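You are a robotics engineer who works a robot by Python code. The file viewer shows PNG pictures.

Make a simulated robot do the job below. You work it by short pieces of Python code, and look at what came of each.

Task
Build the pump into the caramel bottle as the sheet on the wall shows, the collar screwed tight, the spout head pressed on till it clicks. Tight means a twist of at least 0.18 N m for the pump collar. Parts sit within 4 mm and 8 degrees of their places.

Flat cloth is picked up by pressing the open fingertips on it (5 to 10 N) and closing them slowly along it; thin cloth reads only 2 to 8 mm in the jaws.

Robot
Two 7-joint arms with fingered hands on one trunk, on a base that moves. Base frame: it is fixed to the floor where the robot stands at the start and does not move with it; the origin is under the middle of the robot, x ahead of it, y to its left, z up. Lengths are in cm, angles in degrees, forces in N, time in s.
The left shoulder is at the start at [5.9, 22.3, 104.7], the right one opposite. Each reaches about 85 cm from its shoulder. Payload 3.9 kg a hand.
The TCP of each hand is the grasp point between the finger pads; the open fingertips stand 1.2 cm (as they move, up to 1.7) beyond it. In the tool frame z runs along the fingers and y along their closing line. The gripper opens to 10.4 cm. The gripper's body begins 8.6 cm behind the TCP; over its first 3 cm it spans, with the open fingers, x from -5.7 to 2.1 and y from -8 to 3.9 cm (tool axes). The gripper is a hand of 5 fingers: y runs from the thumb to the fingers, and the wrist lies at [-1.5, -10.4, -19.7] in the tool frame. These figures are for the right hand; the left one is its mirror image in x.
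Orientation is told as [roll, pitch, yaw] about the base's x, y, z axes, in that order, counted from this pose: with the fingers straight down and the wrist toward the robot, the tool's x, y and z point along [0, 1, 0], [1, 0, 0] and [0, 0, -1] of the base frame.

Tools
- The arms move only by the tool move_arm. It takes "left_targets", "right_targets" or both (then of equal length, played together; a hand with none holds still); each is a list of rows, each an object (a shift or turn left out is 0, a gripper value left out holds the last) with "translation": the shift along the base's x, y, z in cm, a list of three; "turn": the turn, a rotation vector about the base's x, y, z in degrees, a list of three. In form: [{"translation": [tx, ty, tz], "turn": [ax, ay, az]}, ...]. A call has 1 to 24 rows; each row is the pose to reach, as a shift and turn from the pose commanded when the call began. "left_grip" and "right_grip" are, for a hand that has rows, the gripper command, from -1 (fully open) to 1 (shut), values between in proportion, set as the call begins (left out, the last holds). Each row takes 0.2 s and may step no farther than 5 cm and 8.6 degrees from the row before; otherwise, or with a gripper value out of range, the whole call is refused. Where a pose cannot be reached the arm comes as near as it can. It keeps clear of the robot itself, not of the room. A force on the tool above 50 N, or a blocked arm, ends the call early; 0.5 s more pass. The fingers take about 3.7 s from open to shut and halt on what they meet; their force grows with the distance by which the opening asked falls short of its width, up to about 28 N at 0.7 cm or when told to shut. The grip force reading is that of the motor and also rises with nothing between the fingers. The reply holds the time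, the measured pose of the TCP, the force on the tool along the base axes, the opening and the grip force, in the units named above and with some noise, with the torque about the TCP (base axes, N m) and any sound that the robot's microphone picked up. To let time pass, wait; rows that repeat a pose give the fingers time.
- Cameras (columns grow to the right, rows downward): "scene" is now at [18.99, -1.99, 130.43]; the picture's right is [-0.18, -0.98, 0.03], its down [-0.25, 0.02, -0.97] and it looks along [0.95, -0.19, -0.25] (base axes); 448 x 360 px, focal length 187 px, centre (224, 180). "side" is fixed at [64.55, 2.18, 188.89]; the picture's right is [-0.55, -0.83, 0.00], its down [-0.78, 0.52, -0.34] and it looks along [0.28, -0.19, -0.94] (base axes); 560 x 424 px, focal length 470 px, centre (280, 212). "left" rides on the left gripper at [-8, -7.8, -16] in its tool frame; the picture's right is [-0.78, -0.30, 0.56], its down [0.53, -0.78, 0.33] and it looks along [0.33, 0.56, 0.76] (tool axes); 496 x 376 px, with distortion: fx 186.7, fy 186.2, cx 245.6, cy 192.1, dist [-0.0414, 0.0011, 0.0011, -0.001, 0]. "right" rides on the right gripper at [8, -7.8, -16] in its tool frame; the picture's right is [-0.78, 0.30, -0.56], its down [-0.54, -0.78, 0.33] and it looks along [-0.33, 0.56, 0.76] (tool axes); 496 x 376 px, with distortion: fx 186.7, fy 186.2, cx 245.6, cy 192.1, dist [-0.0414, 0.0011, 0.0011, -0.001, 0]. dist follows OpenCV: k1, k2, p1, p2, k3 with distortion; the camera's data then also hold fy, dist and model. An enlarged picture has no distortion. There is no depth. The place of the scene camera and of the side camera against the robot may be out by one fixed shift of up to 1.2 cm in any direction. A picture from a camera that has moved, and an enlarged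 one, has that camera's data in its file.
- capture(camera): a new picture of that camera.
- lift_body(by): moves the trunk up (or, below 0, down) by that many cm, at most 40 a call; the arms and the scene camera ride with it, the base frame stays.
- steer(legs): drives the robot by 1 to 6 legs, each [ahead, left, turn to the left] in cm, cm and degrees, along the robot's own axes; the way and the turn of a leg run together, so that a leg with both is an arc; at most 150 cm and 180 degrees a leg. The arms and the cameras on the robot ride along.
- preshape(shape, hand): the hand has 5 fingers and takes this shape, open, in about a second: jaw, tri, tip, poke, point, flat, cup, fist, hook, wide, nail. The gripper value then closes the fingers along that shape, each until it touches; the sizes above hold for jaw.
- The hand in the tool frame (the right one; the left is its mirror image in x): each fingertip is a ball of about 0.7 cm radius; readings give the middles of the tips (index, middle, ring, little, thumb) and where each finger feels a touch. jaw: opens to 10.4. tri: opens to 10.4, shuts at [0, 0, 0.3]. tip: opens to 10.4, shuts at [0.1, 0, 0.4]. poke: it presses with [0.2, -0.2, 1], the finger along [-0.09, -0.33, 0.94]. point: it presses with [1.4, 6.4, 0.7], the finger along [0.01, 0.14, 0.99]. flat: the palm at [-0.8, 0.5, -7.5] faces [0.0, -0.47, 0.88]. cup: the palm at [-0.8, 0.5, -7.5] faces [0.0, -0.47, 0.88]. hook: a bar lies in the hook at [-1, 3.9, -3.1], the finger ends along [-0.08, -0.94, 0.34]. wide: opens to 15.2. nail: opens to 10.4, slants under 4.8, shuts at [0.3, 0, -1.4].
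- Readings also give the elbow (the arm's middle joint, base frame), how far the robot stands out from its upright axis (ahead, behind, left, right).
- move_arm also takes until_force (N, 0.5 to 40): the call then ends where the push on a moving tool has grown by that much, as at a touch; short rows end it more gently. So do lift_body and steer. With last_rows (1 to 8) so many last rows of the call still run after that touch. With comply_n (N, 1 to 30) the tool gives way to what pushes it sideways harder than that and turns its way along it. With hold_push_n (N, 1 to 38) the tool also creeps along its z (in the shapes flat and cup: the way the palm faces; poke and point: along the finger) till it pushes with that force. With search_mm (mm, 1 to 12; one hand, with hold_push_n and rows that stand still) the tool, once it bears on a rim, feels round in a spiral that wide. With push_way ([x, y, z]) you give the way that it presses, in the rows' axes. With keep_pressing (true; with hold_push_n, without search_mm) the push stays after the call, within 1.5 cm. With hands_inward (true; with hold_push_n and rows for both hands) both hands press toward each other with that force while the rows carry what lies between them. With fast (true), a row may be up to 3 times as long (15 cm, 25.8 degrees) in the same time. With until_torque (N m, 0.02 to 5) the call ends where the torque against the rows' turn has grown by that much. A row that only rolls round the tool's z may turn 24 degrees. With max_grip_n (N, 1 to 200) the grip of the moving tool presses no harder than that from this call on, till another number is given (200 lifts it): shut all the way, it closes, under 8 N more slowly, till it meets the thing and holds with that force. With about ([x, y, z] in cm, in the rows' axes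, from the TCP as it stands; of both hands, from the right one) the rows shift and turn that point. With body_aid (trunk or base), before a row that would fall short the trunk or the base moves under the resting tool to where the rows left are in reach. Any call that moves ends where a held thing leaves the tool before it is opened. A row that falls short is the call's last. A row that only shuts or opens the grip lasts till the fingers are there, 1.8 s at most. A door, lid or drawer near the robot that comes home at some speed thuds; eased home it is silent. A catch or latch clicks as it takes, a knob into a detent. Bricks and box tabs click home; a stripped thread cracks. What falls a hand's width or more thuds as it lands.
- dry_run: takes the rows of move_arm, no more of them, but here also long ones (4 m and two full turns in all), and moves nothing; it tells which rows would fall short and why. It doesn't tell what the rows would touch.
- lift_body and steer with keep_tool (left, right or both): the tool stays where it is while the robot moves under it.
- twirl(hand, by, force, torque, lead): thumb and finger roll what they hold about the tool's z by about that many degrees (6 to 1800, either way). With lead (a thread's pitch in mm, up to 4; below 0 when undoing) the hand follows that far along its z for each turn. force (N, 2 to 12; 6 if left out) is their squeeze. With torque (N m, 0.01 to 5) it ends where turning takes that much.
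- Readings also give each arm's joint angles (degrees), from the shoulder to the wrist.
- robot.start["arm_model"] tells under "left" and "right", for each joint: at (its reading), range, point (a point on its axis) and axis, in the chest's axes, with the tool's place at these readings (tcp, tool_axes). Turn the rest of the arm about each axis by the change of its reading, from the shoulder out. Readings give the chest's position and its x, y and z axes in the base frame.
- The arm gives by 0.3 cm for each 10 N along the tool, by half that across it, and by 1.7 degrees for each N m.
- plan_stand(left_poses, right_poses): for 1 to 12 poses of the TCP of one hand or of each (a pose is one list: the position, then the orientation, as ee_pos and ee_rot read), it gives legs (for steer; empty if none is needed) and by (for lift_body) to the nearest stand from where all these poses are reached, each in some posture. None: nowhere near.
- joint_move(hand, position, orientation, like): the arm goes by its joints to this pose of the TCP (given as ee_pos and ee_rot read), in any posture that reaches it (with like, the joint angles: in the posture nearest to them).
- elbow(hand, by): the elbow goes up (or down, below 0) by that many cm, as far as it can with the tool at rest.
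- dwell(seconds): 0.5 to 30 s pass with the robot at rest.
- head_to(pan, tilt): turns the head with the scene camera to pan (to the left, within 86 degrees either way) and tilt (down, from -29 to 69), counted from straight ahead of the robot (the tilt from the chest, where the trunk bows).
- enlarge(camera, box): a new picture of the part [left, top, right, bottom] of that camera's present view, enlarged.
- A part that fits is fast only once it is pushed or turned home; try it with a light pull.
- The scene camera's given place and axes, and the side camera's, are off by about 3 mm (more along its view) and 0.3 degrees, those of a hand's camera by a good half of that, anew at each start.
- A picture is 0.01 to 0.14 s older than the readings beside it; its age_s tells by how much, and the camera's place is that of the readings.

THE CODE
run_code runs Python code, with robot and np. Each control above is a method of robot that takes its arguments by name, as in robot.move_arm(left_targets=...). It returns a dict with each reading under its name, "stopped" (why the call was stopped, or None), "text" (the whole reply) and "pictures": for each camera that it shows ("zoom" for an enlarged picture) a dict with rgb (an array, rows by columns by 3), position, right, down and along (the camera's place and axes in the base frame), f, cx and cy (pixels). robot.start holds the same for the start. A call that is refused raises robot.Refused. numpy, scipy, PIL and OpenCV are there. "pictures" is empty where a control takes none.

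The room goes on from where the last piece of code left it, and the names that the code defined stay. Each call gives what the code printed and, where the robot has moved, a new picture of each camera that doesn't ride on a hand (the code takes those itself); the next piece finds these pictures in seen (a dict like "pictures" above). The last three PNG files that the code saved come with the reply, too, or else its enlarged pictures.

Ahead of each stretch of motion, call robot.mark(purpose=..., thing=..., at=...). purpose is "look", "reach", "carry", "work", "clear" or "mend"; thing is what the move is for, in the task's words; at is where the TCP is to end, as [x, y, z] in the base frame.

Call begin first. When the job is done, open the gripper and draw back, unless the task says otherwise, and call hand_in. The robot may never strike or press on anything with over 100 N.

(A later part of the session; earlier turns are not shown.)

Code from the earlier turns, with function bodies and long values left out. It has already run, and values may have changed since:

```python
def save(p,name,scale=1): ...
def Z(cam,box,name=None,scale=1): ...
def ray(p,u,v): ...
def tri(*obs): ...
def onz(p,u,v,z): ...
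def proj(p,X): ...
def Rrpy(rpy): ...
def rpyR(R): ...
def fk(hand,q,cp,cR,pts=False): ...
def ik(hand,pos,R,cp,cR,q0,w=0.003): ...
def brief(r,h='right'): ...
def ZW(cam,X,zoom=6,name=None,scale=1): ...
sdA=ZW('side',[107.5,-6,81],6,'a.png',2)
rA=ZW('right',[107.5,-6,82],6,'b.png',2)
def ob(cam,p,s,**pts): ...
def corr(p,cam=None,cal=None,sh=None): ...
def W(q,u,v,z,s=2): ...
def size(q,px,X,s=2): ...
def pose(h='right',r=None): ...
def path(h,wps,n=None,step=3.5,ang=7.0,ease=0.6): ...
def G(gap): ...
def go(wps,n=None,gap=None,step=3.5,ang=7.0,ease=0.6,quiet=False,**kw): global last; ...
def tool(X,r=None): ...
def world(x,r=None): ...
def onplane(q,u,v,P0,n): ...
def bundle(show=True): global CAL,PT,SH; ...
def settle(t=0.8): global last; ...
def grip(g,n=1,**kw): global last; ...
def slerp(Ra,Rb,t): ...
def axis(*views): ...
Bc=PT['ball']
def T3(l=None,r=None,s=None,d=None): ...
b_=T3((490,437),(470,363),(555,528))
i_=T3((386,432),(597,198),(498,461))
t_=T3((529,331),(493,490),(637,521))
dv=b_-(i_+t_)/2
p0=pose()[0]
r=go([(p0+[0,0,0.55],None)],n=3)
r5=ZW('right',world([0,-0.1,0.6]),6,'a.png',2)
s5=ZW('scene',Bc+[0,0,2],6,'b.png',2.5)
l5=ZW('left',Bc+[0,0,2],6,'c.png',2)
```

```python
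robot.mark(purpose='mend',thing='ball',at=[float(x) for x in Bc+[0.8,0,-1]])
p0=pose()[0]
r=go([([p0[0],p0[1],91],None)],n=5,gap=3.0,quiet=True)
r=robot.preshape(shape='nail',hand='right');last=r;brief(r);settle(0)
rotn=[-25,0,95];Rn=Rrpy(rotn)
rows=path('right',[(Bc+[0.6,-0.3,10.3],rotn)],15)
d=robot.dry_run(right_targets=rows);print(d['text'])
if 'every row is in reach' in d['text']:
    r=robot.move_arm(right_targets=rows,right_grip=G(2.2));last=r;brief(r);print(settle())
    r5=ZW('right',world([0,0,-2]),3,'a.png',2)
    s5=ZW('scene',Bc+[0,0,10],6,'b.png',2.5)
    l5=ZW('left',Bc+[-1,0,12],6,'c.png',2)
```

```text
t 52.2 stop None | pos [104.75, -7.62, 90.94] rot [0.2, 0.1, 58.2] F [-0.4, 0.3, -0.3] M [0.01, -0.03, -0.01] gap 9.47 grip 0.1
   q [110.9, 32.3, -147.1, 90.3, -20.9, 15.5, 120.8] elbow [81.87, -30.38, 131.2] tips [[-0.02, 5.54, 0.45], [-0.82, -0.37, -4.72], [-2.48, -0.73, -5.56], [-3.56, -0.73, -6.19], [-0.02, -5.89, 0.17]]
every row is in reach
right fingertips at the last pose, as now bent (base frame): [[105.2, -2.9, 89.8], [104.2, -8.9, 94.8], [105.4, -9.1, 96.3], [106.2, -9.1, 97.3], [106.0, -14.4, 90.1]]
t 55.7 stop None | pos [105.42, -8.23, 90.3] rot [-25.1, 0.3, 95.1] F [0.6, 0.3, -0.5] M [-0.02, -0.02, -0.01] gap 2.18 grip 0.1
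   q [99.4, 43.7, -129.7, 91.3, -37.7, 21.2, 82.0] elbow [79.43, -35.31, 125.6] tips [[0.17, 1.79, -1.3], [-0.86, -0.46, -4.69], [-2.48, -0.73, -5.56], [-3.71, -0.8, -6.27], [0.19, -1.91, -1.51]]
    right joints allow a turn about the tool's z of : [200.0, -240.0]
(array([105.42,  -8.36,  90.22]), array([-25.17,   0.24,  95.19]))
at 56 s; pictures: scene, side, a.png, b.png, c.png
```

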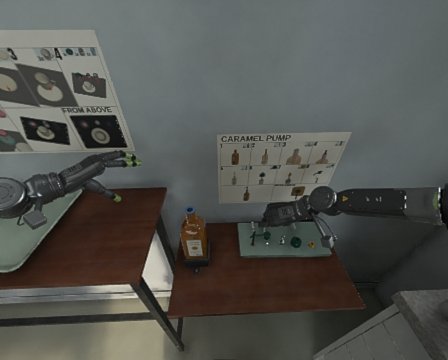

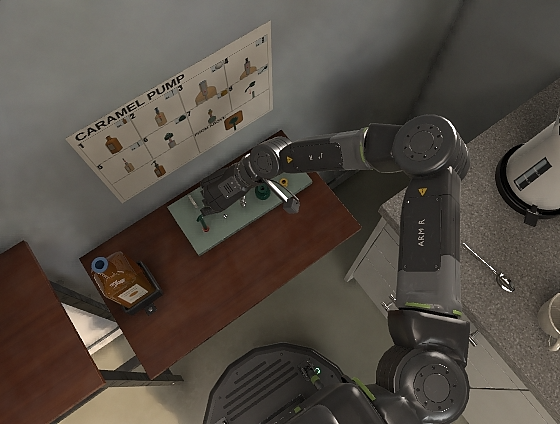

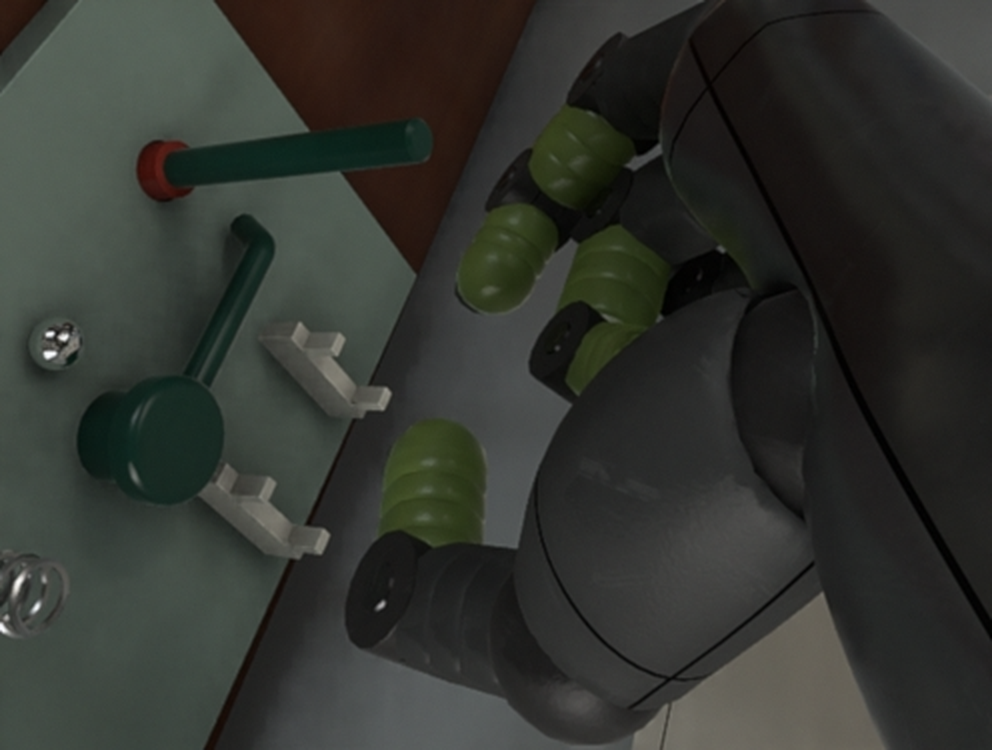

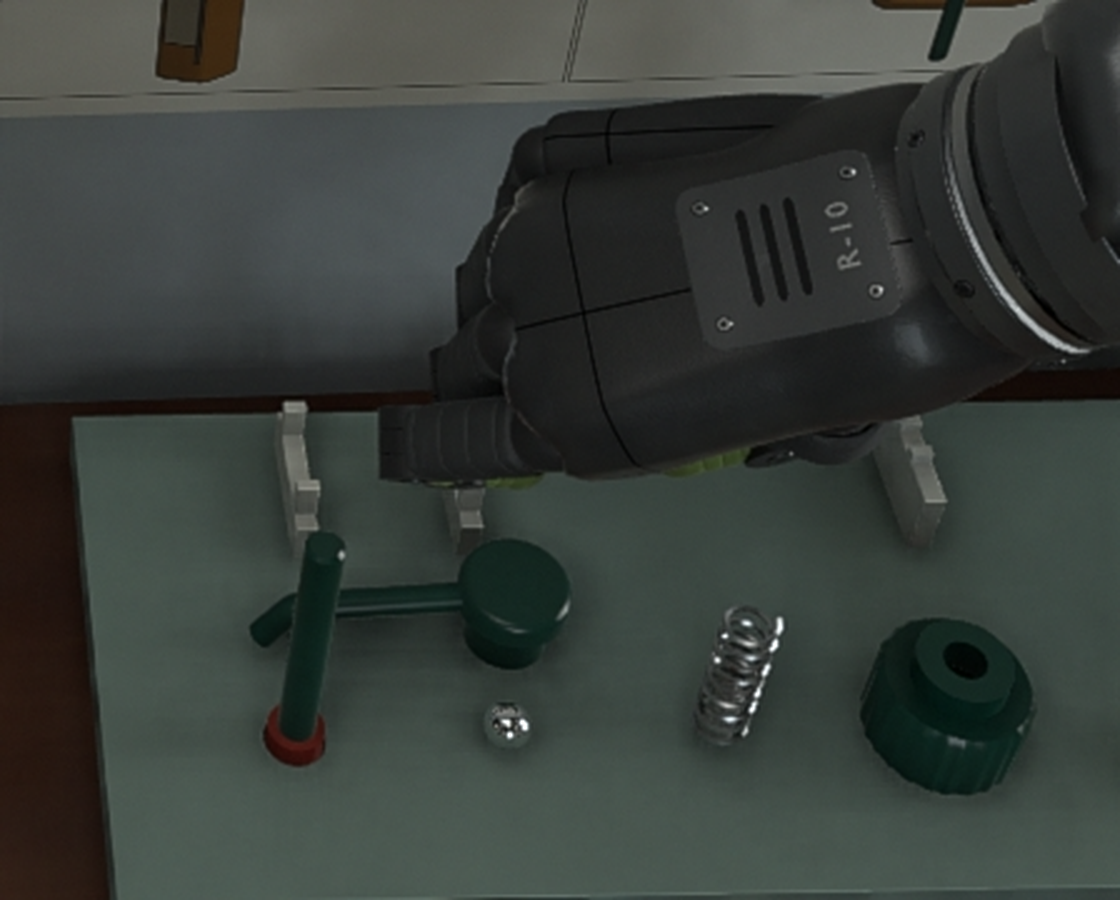

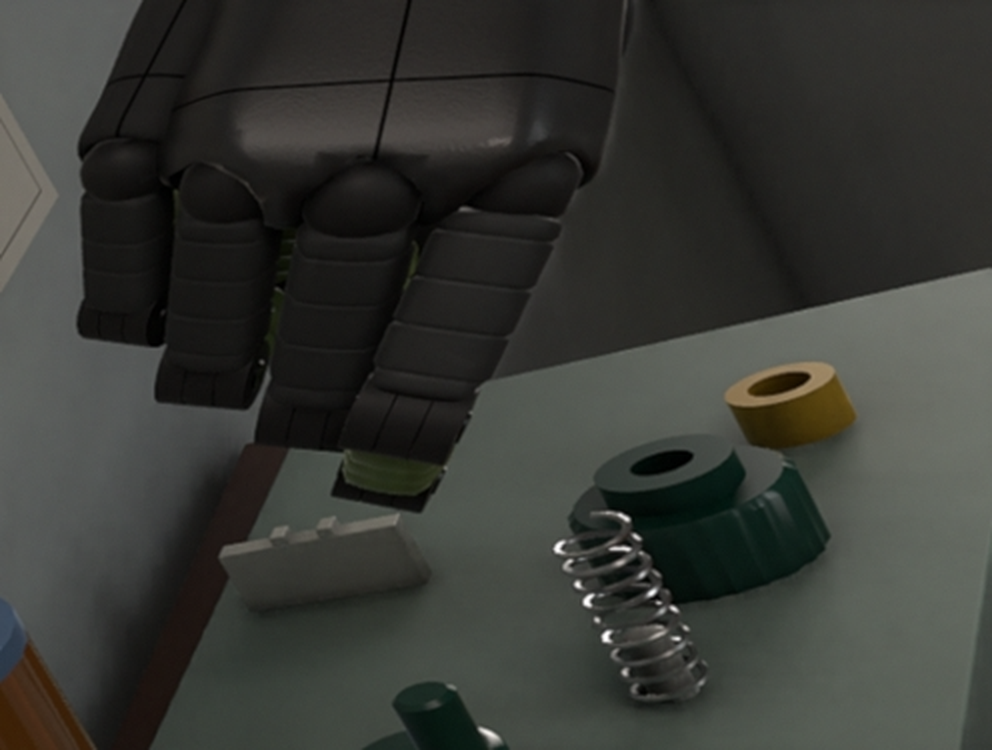

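```python
d5=ZW('side',world([0,0,-2]),6,'a.png',2)
T3((468,415),(595,68),(400,481));T3((438,480),(506,185),(457,485));T3(None,(383,592),(770,457));T3(None,(496,277),(520,470))
T3(None,(56,344),(507,724))
p_,R_=pose()
Sx=corr(s5,'scene');Rr=corr(r5,'right')
for n,uv,tz in [('idx PIP outer',(379,445),-3.8),('mid PIP',(431,375),-3.6),('ring PIP',(457,290),-3.8)]:
    print(n,tool(onplane(Sx,uv[0]/2.5,uv[1]/2.5,world([0,0,tz]),R_[:,2])))
for n,uv,tx in [('thumb MCP c',(575,668),0),('thenar c',(665,520),0),('thumb tip',(435,468),0.19),('idx tip',(496,277),0.17),('mid PIP',(600,208),-0.4),('mid DIP',(561,340),-0.4)]:
    print(n,tool(onplane(Rr,uv[0]/2,uv[1]/2,world([tx,0,0]),R_[:,0])))
A_=corr(sdA)
print('spring top',W(A_,928,318,84.5),'bottom',W(A_,941,388,79.8))
print('spout bend',tri((Rr,263/2,245/2),(Sx,300/2.5,603/2.5),(A_,418/2,538/2),(corr(rA),315/2,262/2)),'end',tri((Rr,243/2,227/2),(Sx,260/2.5,636/2.5),(A_,394/2,587/2),(corr(rA),245/2,258/2)))
```

```text
[102.48  -3.58  93.37] [0.22 0.19 0.25] tool [ 0.91  5.01 -3.93]
    [103.81  -5.1   91.39] [0.04 0.03 0.05] tool [ 0.68  3.39 -1.63]
    [104.66 -12.47  91.51] [0.1 0.1] tool [ 0.48 -4.03 -1.63]
    [104.47  -6.65  91.31] [0.12 0.12] tool [ 0.25  1.79 -1.33]
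    [104.9   -7.97  79.9 ] [0.03 0.03] tool [4.83 0.48 9.14]
idx PIP outer [ 0.07  5.59 -3.8 ]
mid PIP [-1.46  4.1  -3.6 ]
ring PIP [-3.32  3.22 -3.8 ]
thumb MCP c [-0.   -5.02 -5.88]
thenar c [-0.   -3.38 -6.86]
thumb tip [ 0.19 -2.   -1.56]
idx tip [ 0.17  1.71 -1.41]
mid PIP [-0.4   2.92 -3.15]
mid DIP [-0.4   0.27 -3.11]
spring top [104.78 -13.33  84.5 ] bottom [105.07 -13.41  79.8 ]
spout bend (array([107.57,  -2.65,  81.22]), array([0.09, 0.16, 0.06, 0.09])) end (array([107.55,  -1.79,  79.85]), array([0.05, 0.06, 0.08, 0.02]))
at 56 s; pictures: a.png
```

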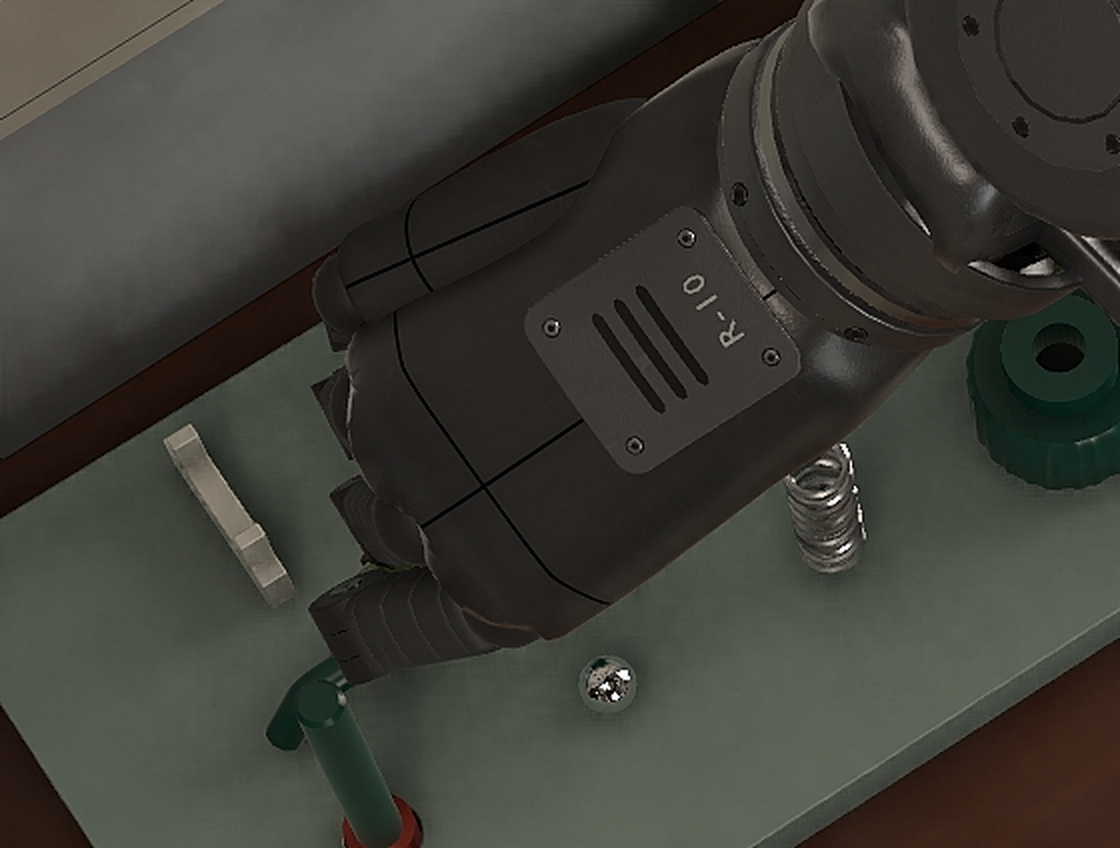

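```python
def chain(pts,n=6):
    pts=np.array(pts,float);return np.vstack([pts[i]+(pts[i+1]-pts[i])*t for i in range(len(pts)-1) for t in np.linspace(0,1,n)])
CURL={'mid':chain([[-1,2.7,-8.3,.95],[-1.25,3.3,-3.1,.9],[-1.1,.35,-3.07,.8],[-.86,-.46,-4.69,.72]]),
'ring':chain([[-3,2.2,-8.5,.9],[-3.1,2.5,-3.6,.88],[-2.8,-.1,-3.9,.78],[-2.48,-.73,-5.56,.7]]),
'lit':chain([[-4.8,1.4,-8.6,.9],[-4.5,1.7,-4.6,.8],[-4.1,-.3,-4.8,.7]]),
'palm':np.vstack([chain([[x,2.2,-8.6,1.3],[x*.7-.5,-6,-14,2]]) for x in(1.1,-1,-3,-4.6)])}
NAIL=dict(CURL,idx=chain([[1.2,2.5,-8.3,.95],[.15,4.75,-3.85,.98],[0,3.4,-1.63,.82],[.17,1.79,-1.3,.72]]),
 th=chain([[.19,-1.91,-1.51,.82],[-.35,-4.05,-1.63,1.05],[-.3,-4.7,-5.4,1.2],[-.2,-3.3,-6.8,2.]]))
def cyl(P,c,r,ztop,zbot=70):
    dr=np.hypot(P[:,0]-c[0],P[:,1]-c[1])-r;dz=np.maximum(P[:,2]-ztop,zbot-P[:,2])
    return np.where((dr>0)&(dz>0),np.hypot(dr,dz),np.maximum(dr,dz))
def seg(P,a,b,r):
    a=np.array(a);b=np.array(b);t=np.clip((P-a)@(b-a)/((b-a)@(b-a)),0,1);return np.linalg.norm(P-a-t[:,None]*(b-a),axis=1)-r
OB={'stem':lambda P:cyl(P,PT['stem'],.5,88),'spring':lambda P:cyl(P,[104.85,-13.37],.78,84.6),'head':lambda P:cyl(P,PT['head'],1.28,81.9)-.2,
'spout':lambda P:seg(P,[107.75,-7,81.55],[107.57,-2.65,81.2],.36),'collar':lambda P:cyl(P,PT['collar'],2.0,82.7)}
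def clear(H,p,R,obs):
    out={}
    for o in obs:
        out[o]=min((float((OB[o](p+S_[:,:3]@R.T)-S_[:,3]).min()),k) for k,S_ in H.items())
    return out
for roll in (0,-10,-15,-20,-25,-30):
    best=[]
    for yaw in range(-180,180,5):
        R=Rrpy([roll,0,yaw]);th=np.radians(-roll);dl=(0.75*np.cos(th)+.45*np.sin(th)-.48)/np.cos(th)
        p=Bc-R@[.19,-.06,-1.38+dl]
        c=clear(NAIL,p,R,OB);m=min(v[0] for v in c.values());best.append((round(m,2),yaw,{k:(round(v[0],2),v[1]) for k,v in c.items() if v[0]<.7}))
    best.sort(key=lambda x:-x[0]);print(roll);[print('   ',b_) for b_ in best[:4]]
```

```text
0
    (0.17, -60, {'spring': (0.17, 'mid'), 'head': (0.2, 'idx')})
    (0.13, 115, {'stem': (0.42, 'mid'), 'spring': (0.54, 'th'), 'head': (0.13, 'th'), 'spout': (0.29, 'ring')})
    (0.12, -65, {'stem': (0.63, 'th'), 'spring': (0.12, 'mid'), 'head': (0.36, 'idx')})
    (0.11, -115, {'stem': (0.11, 'th'), 'spring': (0.5, 'idx'), 'spout': (0.18, 'th')})
-10
    (0.04, -60, {'stem': (0.04, 'th'), 'spring': (0.44, 'mid'), 'head': (0.15, 'idx')})
    (-0.01, 120, {'spring': (0.08, 'th'), 'head': (-0.01, 'th')})
    (-0.03, -55, {'stem': (0.25, 'th'), 'spring': (0.32, 'ring'), 'head': (-0.03, 'idx')})
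    (-0.08, 70, {'stem': (-0.08, 'idx'), 'spring': (0.05, 'th'), 'head': (-0.06, 'mid'), 'spout': (0.04, 'mid')})
-15
    (-0.08, 60, {'stem': (0.02, 'idx'), 'head': (0.02, 'mid'), 'spout': (-0.08, 'idx')})
    (-0.15, 65, {'stem': (-0.15, 'idx'), 'spring': (0.4, 'th'), 'head': (0.09, 'mid'), 'spout': (0.1, 'mid')})
    (-0.18, -55, {'stem': (-0.18, 'th'), 'spring': (0.37, 'ring'), 'head': (-0.06, 'idx')})
    (-0.19, 125, {'stem': (0.67, 'palm'), 'spring': (-0.07, 'th'), 'head': (-0.19, 'th')})
-20
    (-0.26, 55, {'stem': (-0.22, 'idx'), 'head': (0.13, 'mid'), 'spout': (-0.26, 'idx')})
    (-0.29, 60, {'stem': (-0.29, 'idx'), 'head': (0.24, 'mid'), 'spout': (0.02, 'idx')})
    (-0.36, 65, {'stem': (-0.36, 'idx'), 'spring': (0.47, 'th'), 'head': (0.32, 'mid'), 'spout': (0.29, 'mid')})
    (-0.37, 130, {'spring': (-0.28, 'th'), 'head': (-0.37, 'th')})
-25
    (-0.45, 55, {'stem': (-0.45, 'idx'), 'head': (0.35, 'mid'), 'spout': (-0.17, 'idx')})
    (-0.47, -85, {'stem': (-0.47, 'th'), 'spring': (-0.11, 'idx')})
    (-0.49, 50, {'stem': (-0.49, 'idx'), 'head': (0.24, 'mid'), 'spout': (-0.45, 'idx')})
    (-0.5, -90, {'stem': (-0.25, 'th'), 'spring': (-0.5, 'idx')})
-30
    (-0.32, -90, {'stem': (-0.17, 'th'), 'spring': (-0.32, 'idx')})
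    (-0.36, -85, {'stem': (-0.36, 'th'), 'spring': (0.06, 'idx')})
    (-0.45, 85, {'stem': (-0.45, 'idx'), 'spring': (-0.33, 'th')})
    (-0.48, 90, {'stem': (-0.05, 'idx'), 'spring': (-0.48, 'th')})
at 56 s; pictures: none, as the robot has not moved
```

```python
def nailH(d):
    return dict(CURL,idx=chain([[1.2,2.5,-8.3,.95],[.15,4.75-.65*d,-3.85,.98],[0,3.4-.95*d,-1.63,.82],[.17,1.79-d,-1.3,.72]]),
 th=chain([[.19,-1.91+d,-1.51,.82],[-.35,-4.05+d,-1.63,1.05],[-.3,-4.7+.45*d,-5.4,1.2],[-.2,-3.3,-6.8,2.]]))
H=nailH(0.3)
for roll in (6,3,0,-3,-6):
    best=[]
    for yaw in np.arange(100,130,1.5):
        R=Rrpy([roll,0,yaw]);th=np.radians(abs(roll));dl=(0.75*np.cos(th)+.45*np.sin(th)-.48)/np.cos(th)
        p=Bc-R@[.19,-.06,-1.38+dl]
        c=clear(H,p,R,OB);m=min(v[0] for v in c.values());best.append((round(m,2),yaw,{k:(round(v[0],2),v[1]) for k,v in c.items() if v[0]<1}))
    best.sort(key=lambda x:-x[0]);print(roll);[print('   ',b_) for b_ in best[:4]]
```

```text
6
    (-0.05, np.float64(115.0), {'stem': (0.34, 'mid'), 'head': (-0.04, 'ring'), 'spout': (-0.05, 'ring')})
    (-0.08, np.float64(113.5), {'stem': (0.31, 'idx'), 'spring': (0.94, 'th'), 'head': (-0.08, 'ring'), 'spout': (-0.07, 'ring')})
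    (-0.09, np.float64(116.5), {'stem': (0.33, 'mid'), 'head': (-0.09, 'th'), 'spout': (-0.02, 'ring')})
    (-0.12, np.float64(112.0), {'stem': (0.19, 'idx'), 'spring': (0.84, 'th'), 'head': (-0.12, 'ring'), 'spout': (-0.1, 'ring')})
3
    (0.02, np.float64(113.5), {'stem': (0.39, 'mid'), 'spring': (0.71, 'th'), 'head': (0.02, 'ring'), 'spout': (0.11, 'ring')})
    (0.0, np.float64(115.0), {'stem': (0.38, 'mid'), 'spring': (0.8, 'th'), 'head': (0.0, 'th'), 'spout': (0.13, 'ring')})
    (-0.01, np.float64(112.0), {'stem': (0.33, 'idx'), 'spring': (0.61, 'th'), 'head': (-0.01, 'ring'), 'spout': (0.08, 'ring')})
    (-0.03, np.float64(110.5), {'stem': (0.22, 'idx'), 'spring': (0.51, 'th'), 'head': (-0.03, 'ring'), 'spout': (0.05, 'ring')})
0
    (0.11, np.float64(112.0), {'stem': (0.43, 'mid'), 'spring': (0.38, 'th'), 'head': (0.11, 'ring'), 'spout': (0.26, 'ring')})
    (0.09, np.float64(110.5), {'stem': (0.36, 'idx'), 'spring': (0.28, 'th'), 'head': (0.09, 'ring'), 'spout': (0.23, 'ring')})
    (0.09, np.float64(113.5), {'stem': (0.42, 'mid'), 'spring': (0.48, 'th'), 'head': (0.09, 'th'), 'spout': (0.28, 'ring')})
    (0.08, np.float64(109.0), {'stem': (0.24, 'idx'), 'spring': (0.19, 'th'), 'head': (0.08, 'mid'), 'spout': (0.2, 'ring')})
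-3
    (0.17, np.float64(112.0), {'stem': (0.46, 'mid'), 'spring': (0.17, 'th'), 'head': (0.17, 'th'), 'spout': (0.47, 'ring')})
    (0.11, np.float64(113.5), {'stem': (0.46, 'mid'), 'spring': (0.26, 'th'), 'head': (0.11, 'th'), 'spout': (0.48, 'ring')})
    (0.07, np.float64(110.5), {'stem': (0.47, 'mid'), 'spring': (0.07, 'th'), 'head': (0.19, 'mid'), 'spout': (0.45, 'ring')})
    (0.05, np.float64(115.0), {'stem': (0.46, 'mid'), 'spring': (0.35, 'th'), 'head': (0.05, 'th'), 'spout': (0.5, 'ring')})
-6
    (0.08, np.float64(115.0), {'stem': (0.52, 'mid'), 'spring': (0.13, 'th'), 'head': (0.08, 'th'), 'spout': (0.69, 'ring')})
    (0.04, np.float64(113.5), {'stem': (0.51, 'mid'), 'spring': (0.04, 'th'), 'head': (0.14, 'th'), 'spout': (0.68, 'ring')})
    (0.01, np.float64(116.5), {'stem': (0.54, 'mid'), 'spring': (0.21, 'th'), 'head': (0.01, 'th'), 'spout': (0.71, 'ring')})
    (-0.04, np.float64(112.0), {'stem': (0.5, 'mid'), 'spring': (-0.04, 'th'), 'head': (0.2, 'th'), 'spout': (0.67, 'ring')})
at 56 s; pictures: none, as the robot has not moved
```

```python
rotn=[-1.5,0,112];Rn=Rrpy(rotn)
Pn=Bc-Rn@[.19,-.06,-1.10]+[0.05,0.0,0];print(Pn)
robot.mark(purpose='reach',thing='ball',at=[float(x) for x in Pn])
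rows=path('right',[(Pn+[0,-0.6,9.3],rotn),(Pn+[0,-0.15,2.6],rotn)],14,step=1.0)
d=robot.dry_run(right_targets=rows);print(d['text'])
if 'every row is in reach' in d['text']:
    r=robot.move_arm(right_targets=rows,right_grip=G(1.65));last=r;brief(r);print(settle())
    r5=ZW('right',world([0,0,-0.5]),3,'a.png',2)
    s5=ZW('scene',Bc+[0,0,3],6,'b.png',2.5)
    l5=ZW('left',Bc+[0,0,4],6,'c.png',2)
```

```text
[104.98  -7.78  79.06]
every row is in reach
right fingertips at the last pose, as now bent (base frame): [[104.1, -6.3, 82.9], [105.9, -8.0, 86.4], [107.5, -7.7, 87.3], [108.6, -7.4, 87.9], [105.5, -9.8, 83.1]]
t 58.9 stop None | pos [104.88, -7.99, 81.69] rot [-1.3, 0.1, 111.6] F [0.9, -0.2, -0.1] M [0.04, 0.01, 0.01] gap 1.72 grip 0.0
   q [82.1, 24.5, -121.5, 50.2, -30.0, 63.4, 69.6] elbow [84.96, -25.77, 117.17] tips [[0.26, 1.62, -1.4], [-0.93, -0.45, -4.81], [-2.48, -0.73, -5.56], [-3.57, -0.89, -6.2], [0.26, -1.6, -1.49]]
    right joints allow a turn about the tool's z of : [60.0, -40.0]
(array([104.86,  -8.15,  81.78]), array([ -1.34,   0.07, 111.8 ]))
at 59 s; pictures: scene, side, a.png, b.png, c.png
```

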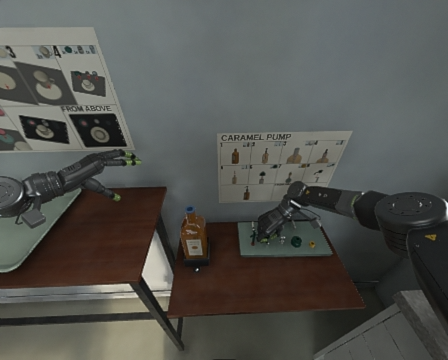

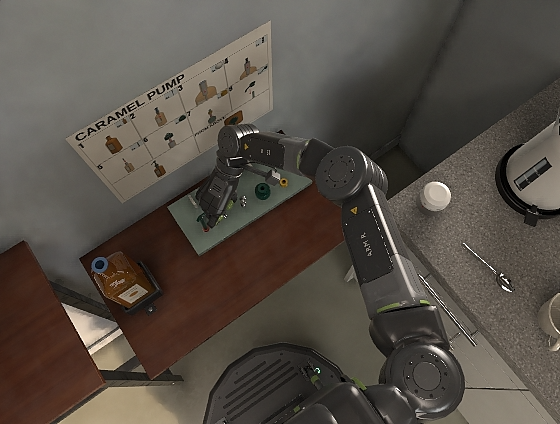

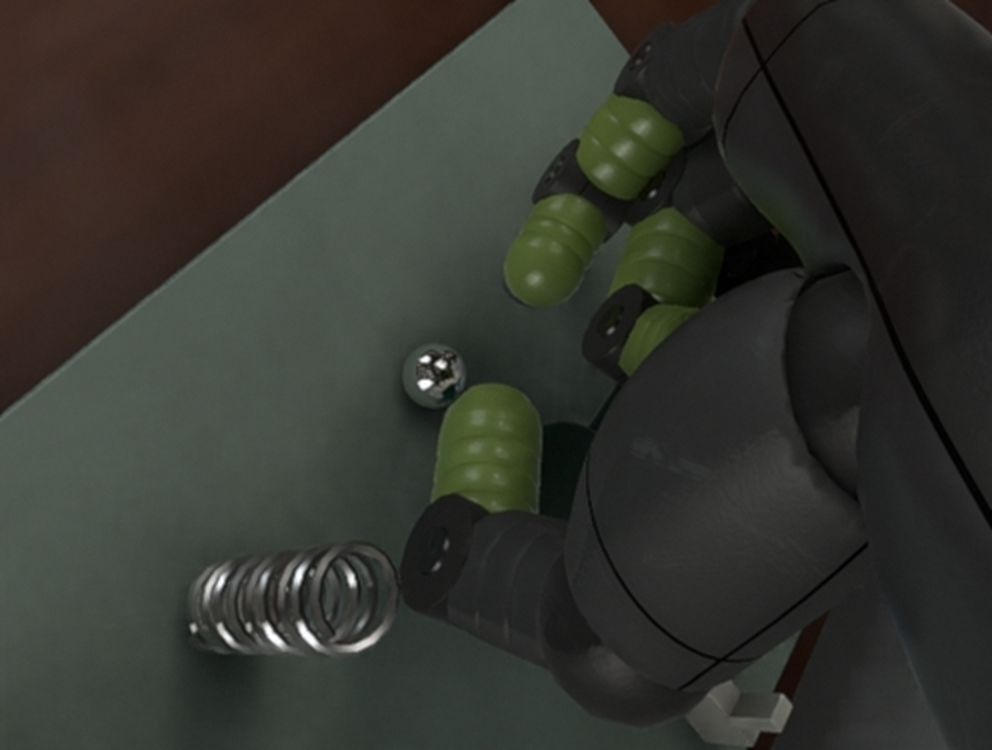

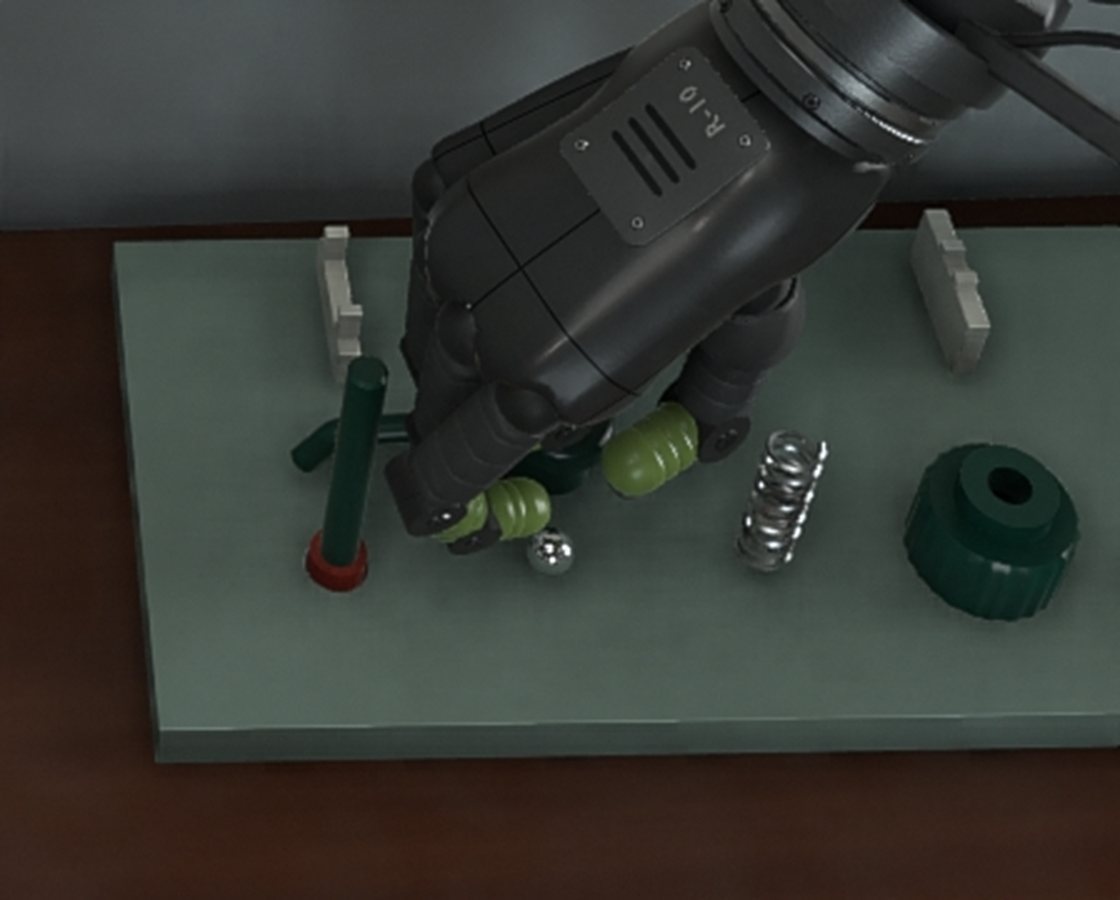

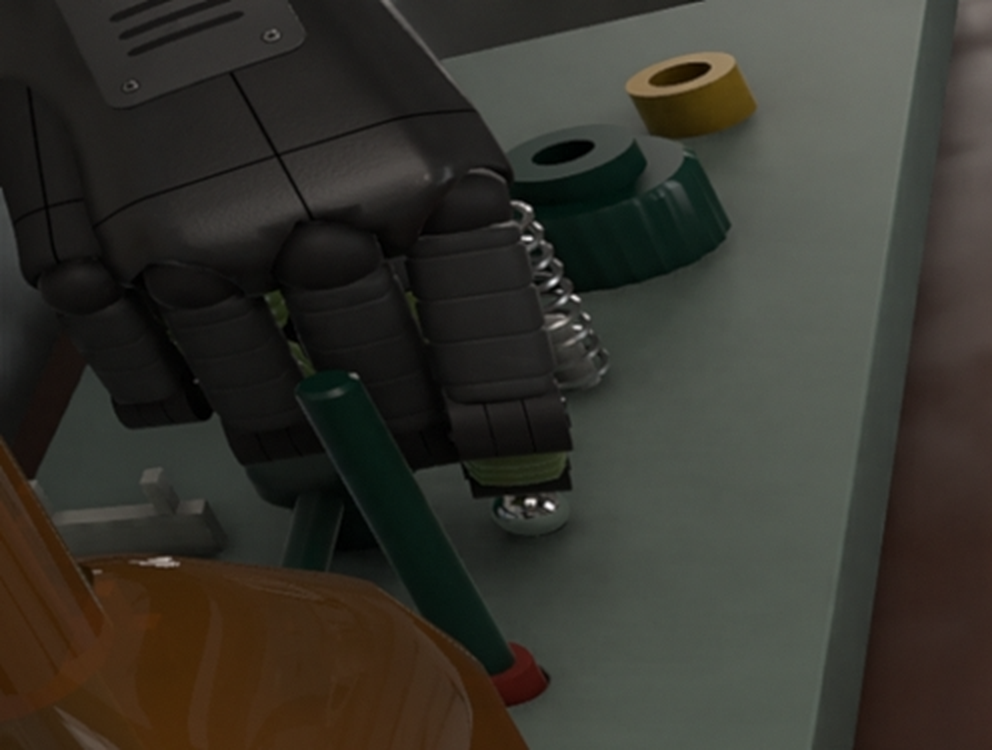

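```python
Sx=corr(s5,'scene');Rr=corr(r5,'right');p_,R_=pose()
zi=world([.26,1.62,-1.38])[2];zt=world([.26,-1.6,-1.52])[2]
for q,s,b_,i_,t_ in ((Rr,2,(434,376),(541,270),(490,430)),(Sx,2.5,(550,551),(521,506),(634,464))):
    B__=W(q,*b_,80.15,s);I__=W(q,*i_,zi,s);T__=W(q,*t_,zt,s)
    print(B__,tool(I__),tool(T__),B__-(I__+T__)/2)
T3(None,(436,551),(728,437));T3((571,470),(554,175),(477,541))
print(Pn-p_)
```

```text
[104.78  -8.12  80.15] [ 0.23  1.43 -1.38] [ 0.24 -1.68 -1.52] [ 0.13  0.25 -3.07]
[104.75  -7.9   80.15] [ 0.12  1.67 -1.38] [ 0.2  -1.53 -1.52] [ 0.09  0.25 -3.07]
    [105.63 -12.03  83.8 ] [0.03 0.03] tool [ 0.68 -3.89 -2.03]
    [103.03  -5.37  83.15] [0.09 0.02 0.07] tool [ 0.63  3.26 -1.39]
[ 0.12  0.37 -2.72]
at 59 s; pictures: none, as the robot has not moved
```

```python
p0=pose()[0]
r=go([(p0+[0.12,0.27,-0.8],None),(p0+[0.13,0.27,-2.95],None)],n=10,until_force=2.5,ease=0.8);print(settle(0.5))
r5=ZW('right',world([0,0,-1.2]),4,'a.png',2)
s5=ZW('scene',Bc+[0,0,3],6,'b.png',2.5)
l5=ZW('left',Bc+[0,0,4],6,'c.png',2)
```

```text
t 61.2 stop None | pos [105.27, -7.65, 78.91] rot [-1.4, 0.1, 111.6] F [0.1, 0.1, 2.4] M [0.05, 0.05, 0.02] gap 1.74 grip 0.2
   q [77.7, 21.2, -120.5, 43.0, -29.6, 64.4, 66.7] elbow [84.61, -23.76, 114.62] tips [[0.26, 1.62, -1.4], [-0.93, -0.45, -4.81], [-2.48, -0.73, -5.56], [-3.57, -0.89, -6.2], [0.26, -1.6, -1.49]]
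    right_touch : [[0.58, 1.57, -0.67], None, None, None, None]
    right joints allow a turn about the tool's z of : [70.0, -20.0]
(array([105.22,  -7.89,  79.02]), array([ -1.44,   0.02, 111.71]))
at 61 s; pictures: scene, side, a.png, b.png, c.png
```

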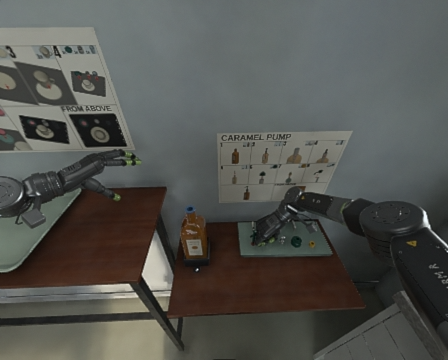

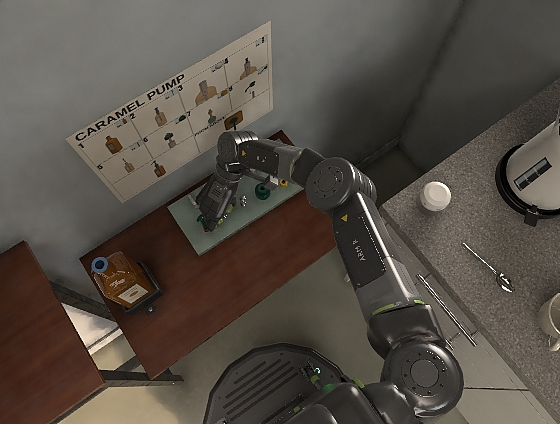

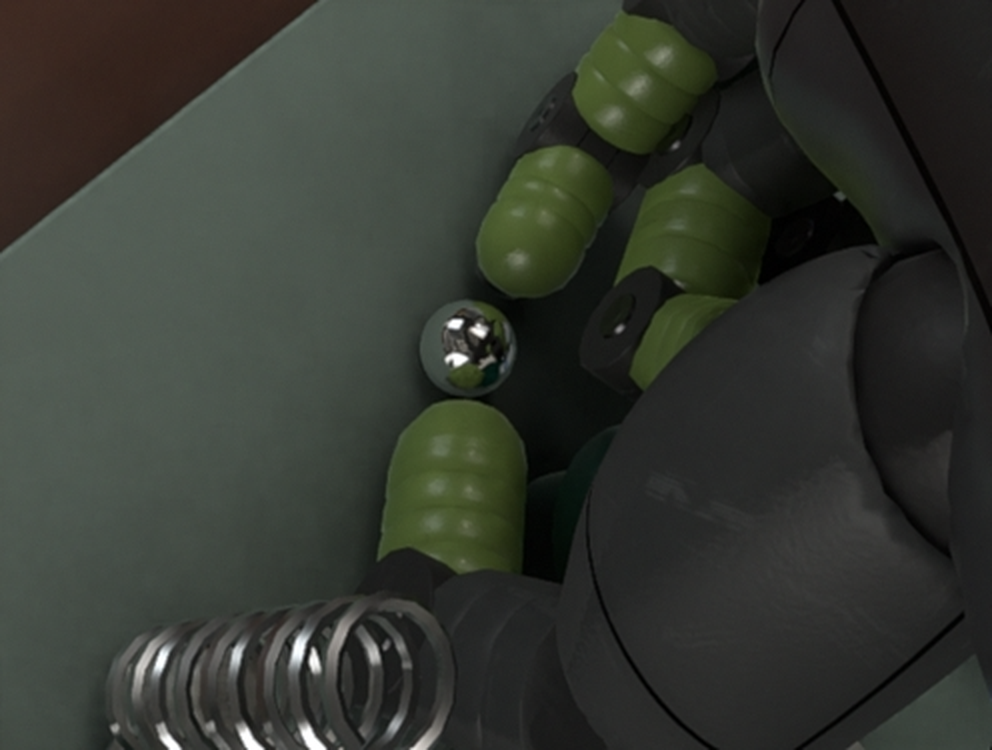

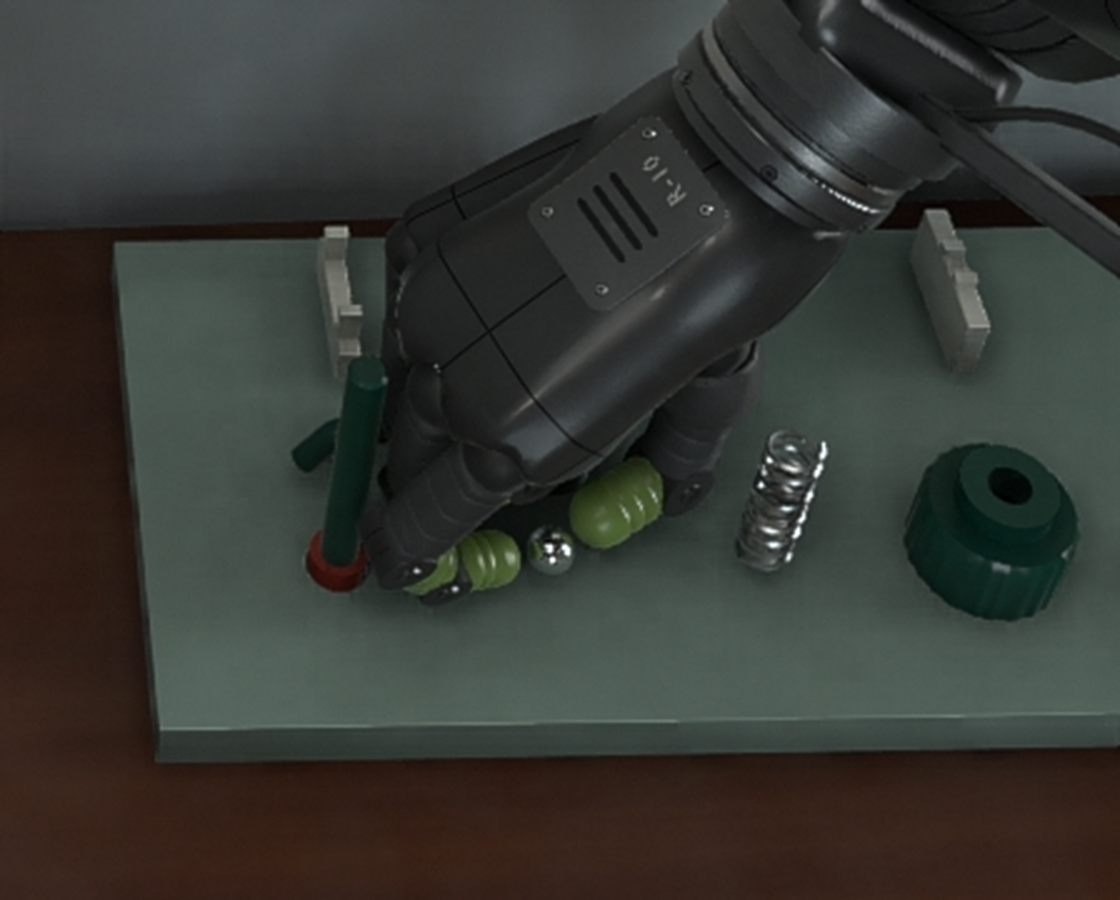

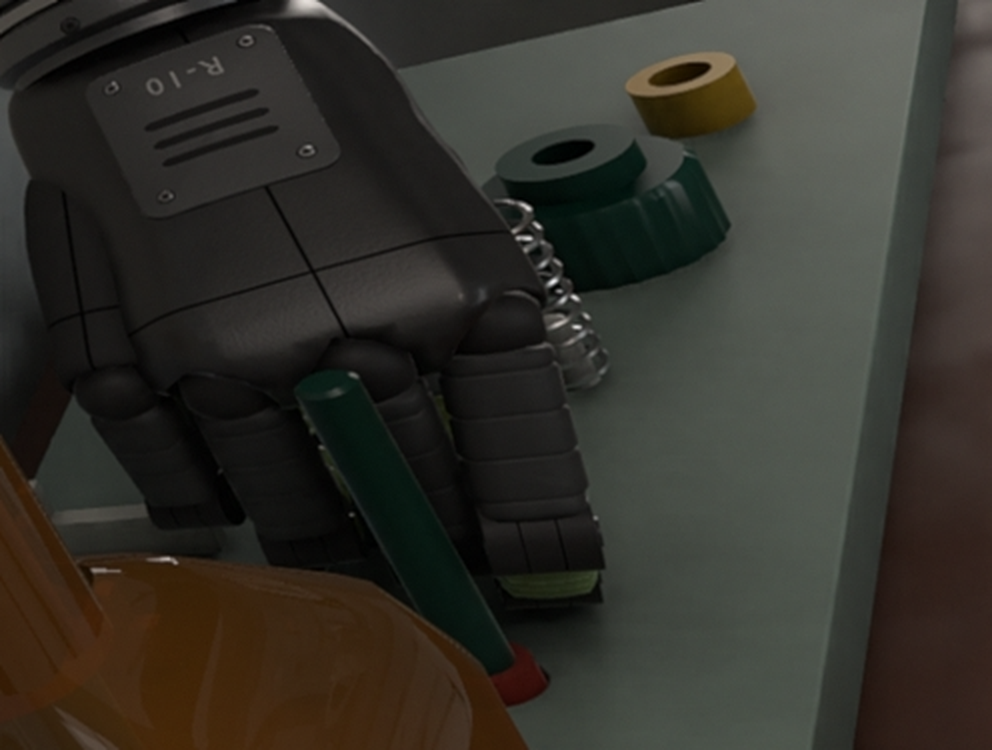

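```python
Sx=corr(s5,'scene');Rr=corr(r5,'right');p_,R_=pose()
zi=world([.26,1.62,-1.38])[2];zt=world([.26,-1.6,-1.52])[2];print(zi,zt)
for q,s,b_,i_,t_ in ((Rr,2,(468,347),(525,249),(461,462)),(Sx,2.5,(550,551),(492,560),(601,517))):
    B__=W(q,*b_,80.15,s);I__=W(q,*i_,zi,s);T__=W(q,*t_,zt,s)
    print(tool(B__),tool(I__),tool(T__),B__-(I__+T__)/2)
```

```text
80.39274235780097 80.53375538360831
[ 0.42 -0.11 -1.14] [ 0.23  1.41 -1.38] [ 0.19 -1.65 -1.52] [-0.19 -0.07 -0.31]
[ 0.41  0.16 -1.14] [ 0.21  1.79 -1.38] [ 0.22 -1.41 -1.52] [-0.17 -0.1  -0.31]
at 61 s; pictures: none, as the robot has not moved
```

```python
r=robot.move_arm(right_targets=[{'translation':[-0.17,-0.07,0]}]);last=r;brief(r);print(settle(0.3))
dv=np.array(r['right_ee_pos'])-[105.27,-7.65,78.91];print(dv)
if abs(R_[:,0]@dv-0.17)<0.09:
    r=grip(1,n=6,max_grip_n=5,hold_push_n=3.5);print(settle(0.5))
r5=ZW('right',world([0,0,-1.2]),5,'a.png',2)
s5=ZW('scene',Bc+[0,0,3],6,'b.png',2.5)
```

```text
t 61.8 stop None | pos [105.05, -7.68, 78.83] rot [-1.3, 0.1, 111.6] F [0.1, 0.1, 2.7] M [0.02, 0.04, 0.0] gap 1.71 grip 0.1
   q [77.8, 21.7, -120.6, 44.0, -29.7, 64.0, 66.9] elbow [84.92, -24.17, 114.59] tips [[0.29, 1.53, -1.4], [-0.93, -0.45, -4.81], [-2.48, -0.73, -5.56], [-3.57, -0.89, -6.2], [0.26, -1.6, -1.49]]
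    right_touch : [[0.54, 1.58, -0.68], None, None, None, None]
    right joints allow a turn about the tool's z of : [70.0, -20.0]
(array([104.97,  -7.83,  78.93]), array([ -1.4 ,   0.06, 111.73]))
[-0.22 -0.03 -0.08]
t 63.8 stop None | pos [105.04, -7.68, 78.84] rot [-1.3, 0.1, 111.6] F [0.0, 0.0, 3.6] M [0.04, 0.01, 0.0] gap 0.74 grip 5.2
   q [77.8, 21.6, -120.5, 43.9, -29.7, 64.1, 66.9] elbow [84.92, -24.17, 114.59] tips [[0.38, 0.83, -1.38], [-0.82, -0.41, -5.69], [-2.51, -0.56, -6.3], [-3.7, -0.55, -6.89], [0.29, -1.34, -1.42]]
    left_mean force : [-0.17, 0.17, 0.01]
    right_mean force : [-0.58, 0.35, 3.24]
    right_touch : [[0.5, 0.84, -0.98], None, None, None, [0.26, -0.71, -1.28]]
    right joints allow a turn about the tool's z of : [70.0, -20.0]
(array([104.95,  -7.83,  78.94]), array([ -1.37,   0.06, 111.74]))
at 64 s; pictures: scene, side, a.png, b.png
```

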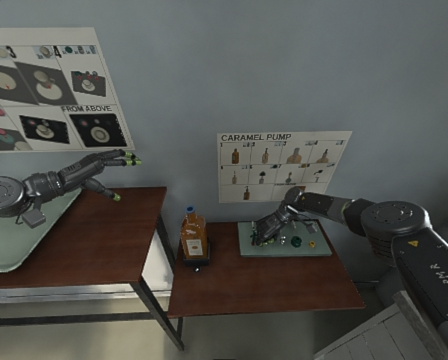

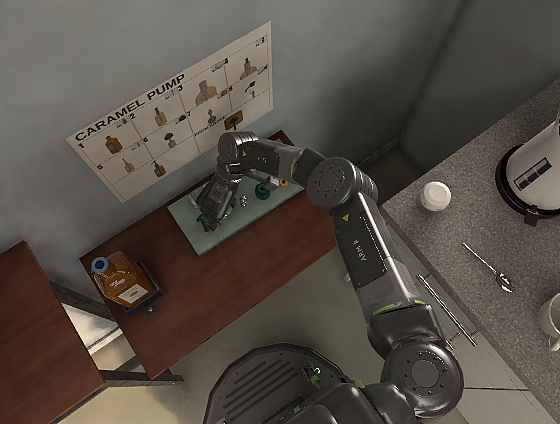

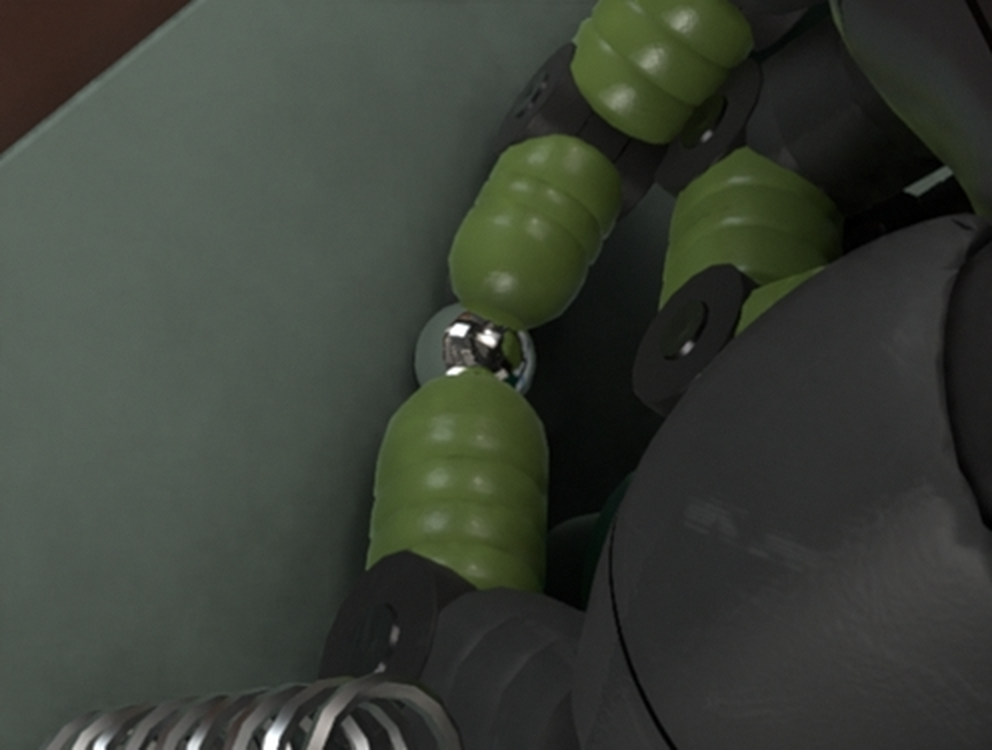

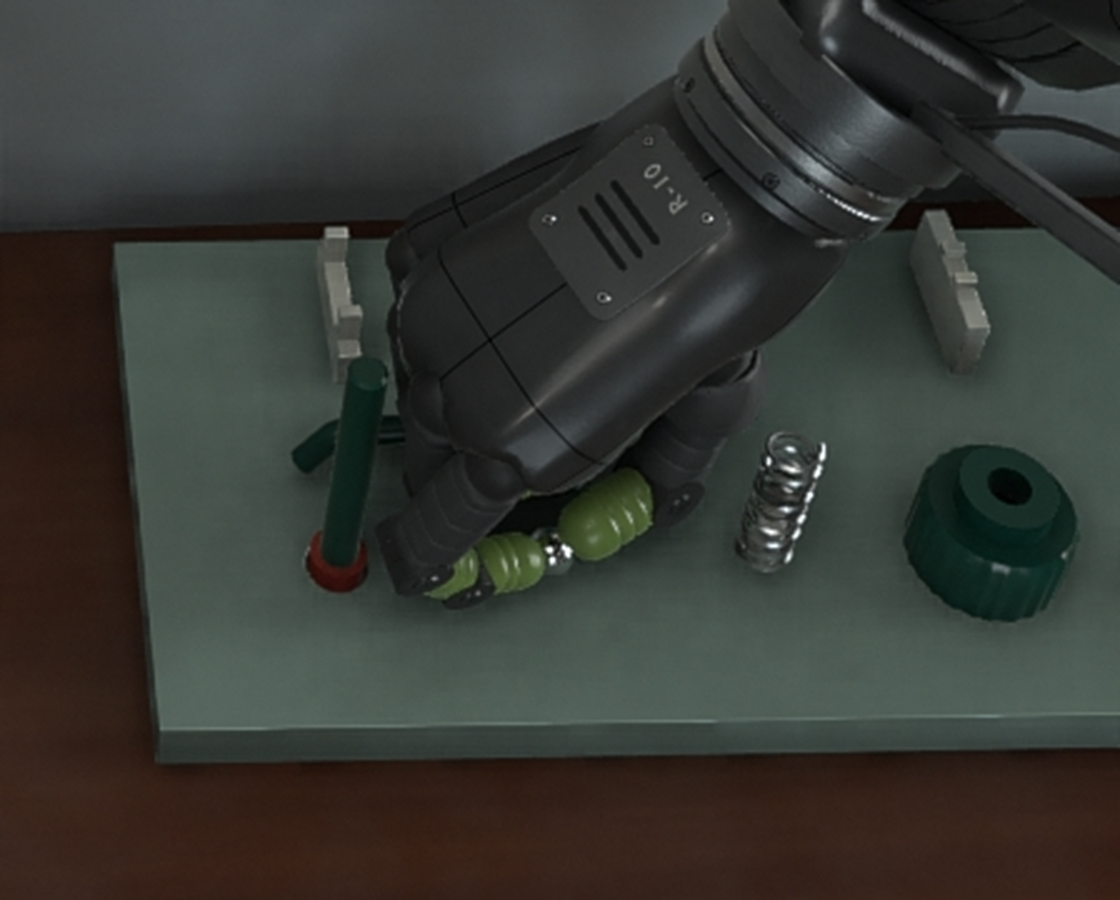

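```python
robot.mark(purpose='carry',thing='ball',at=[float(x) for x in PT['bore']+[0,0,0]])
p0=pose()[0]
r=go([(p0+[0,0,0.8],None)],n=3);print(settle(1.0))
r5=ZW('right',world([0.3,-0.2,-1.2]),6,'a.png',2)
s5=ZW('scene',Bc+[0,0,2],6,'b.png',2.5)
```

```text
t 64.7 stop None | pos [105.13, -7.74, 79.49] rot [-1.4, 0.2, 111.7] F [-0.7, 0.0, 0.3] M [0.01, 0.0, 0.04] gap 0.69 grip 4.7
   q [78.7, 22.3, -120.6, 45.4, -30.0, 63.8, 67.6] elbow [84.99, -24.66, 115.21] tips [[0.38, 0.83, -1.38], [-0.86, -0.35, -5.74], [-2.49, -0.54, -6.43], [-3.7, -0.55, -6.89], [0.29, -1.34, -1.42]]
    right_touch : [[0.29, 0.38, -1.33], None, None, None, [0.32, -0.74, -1.26]]
    right joints allow a turn about the tool's z of : [70.0, -20.0]
(array([104.96,  -7.79,  79.58]), array([ -1.34,   0.14, 111.76]))
at 65 s; pictures: scene, side, a.png, b.png
```

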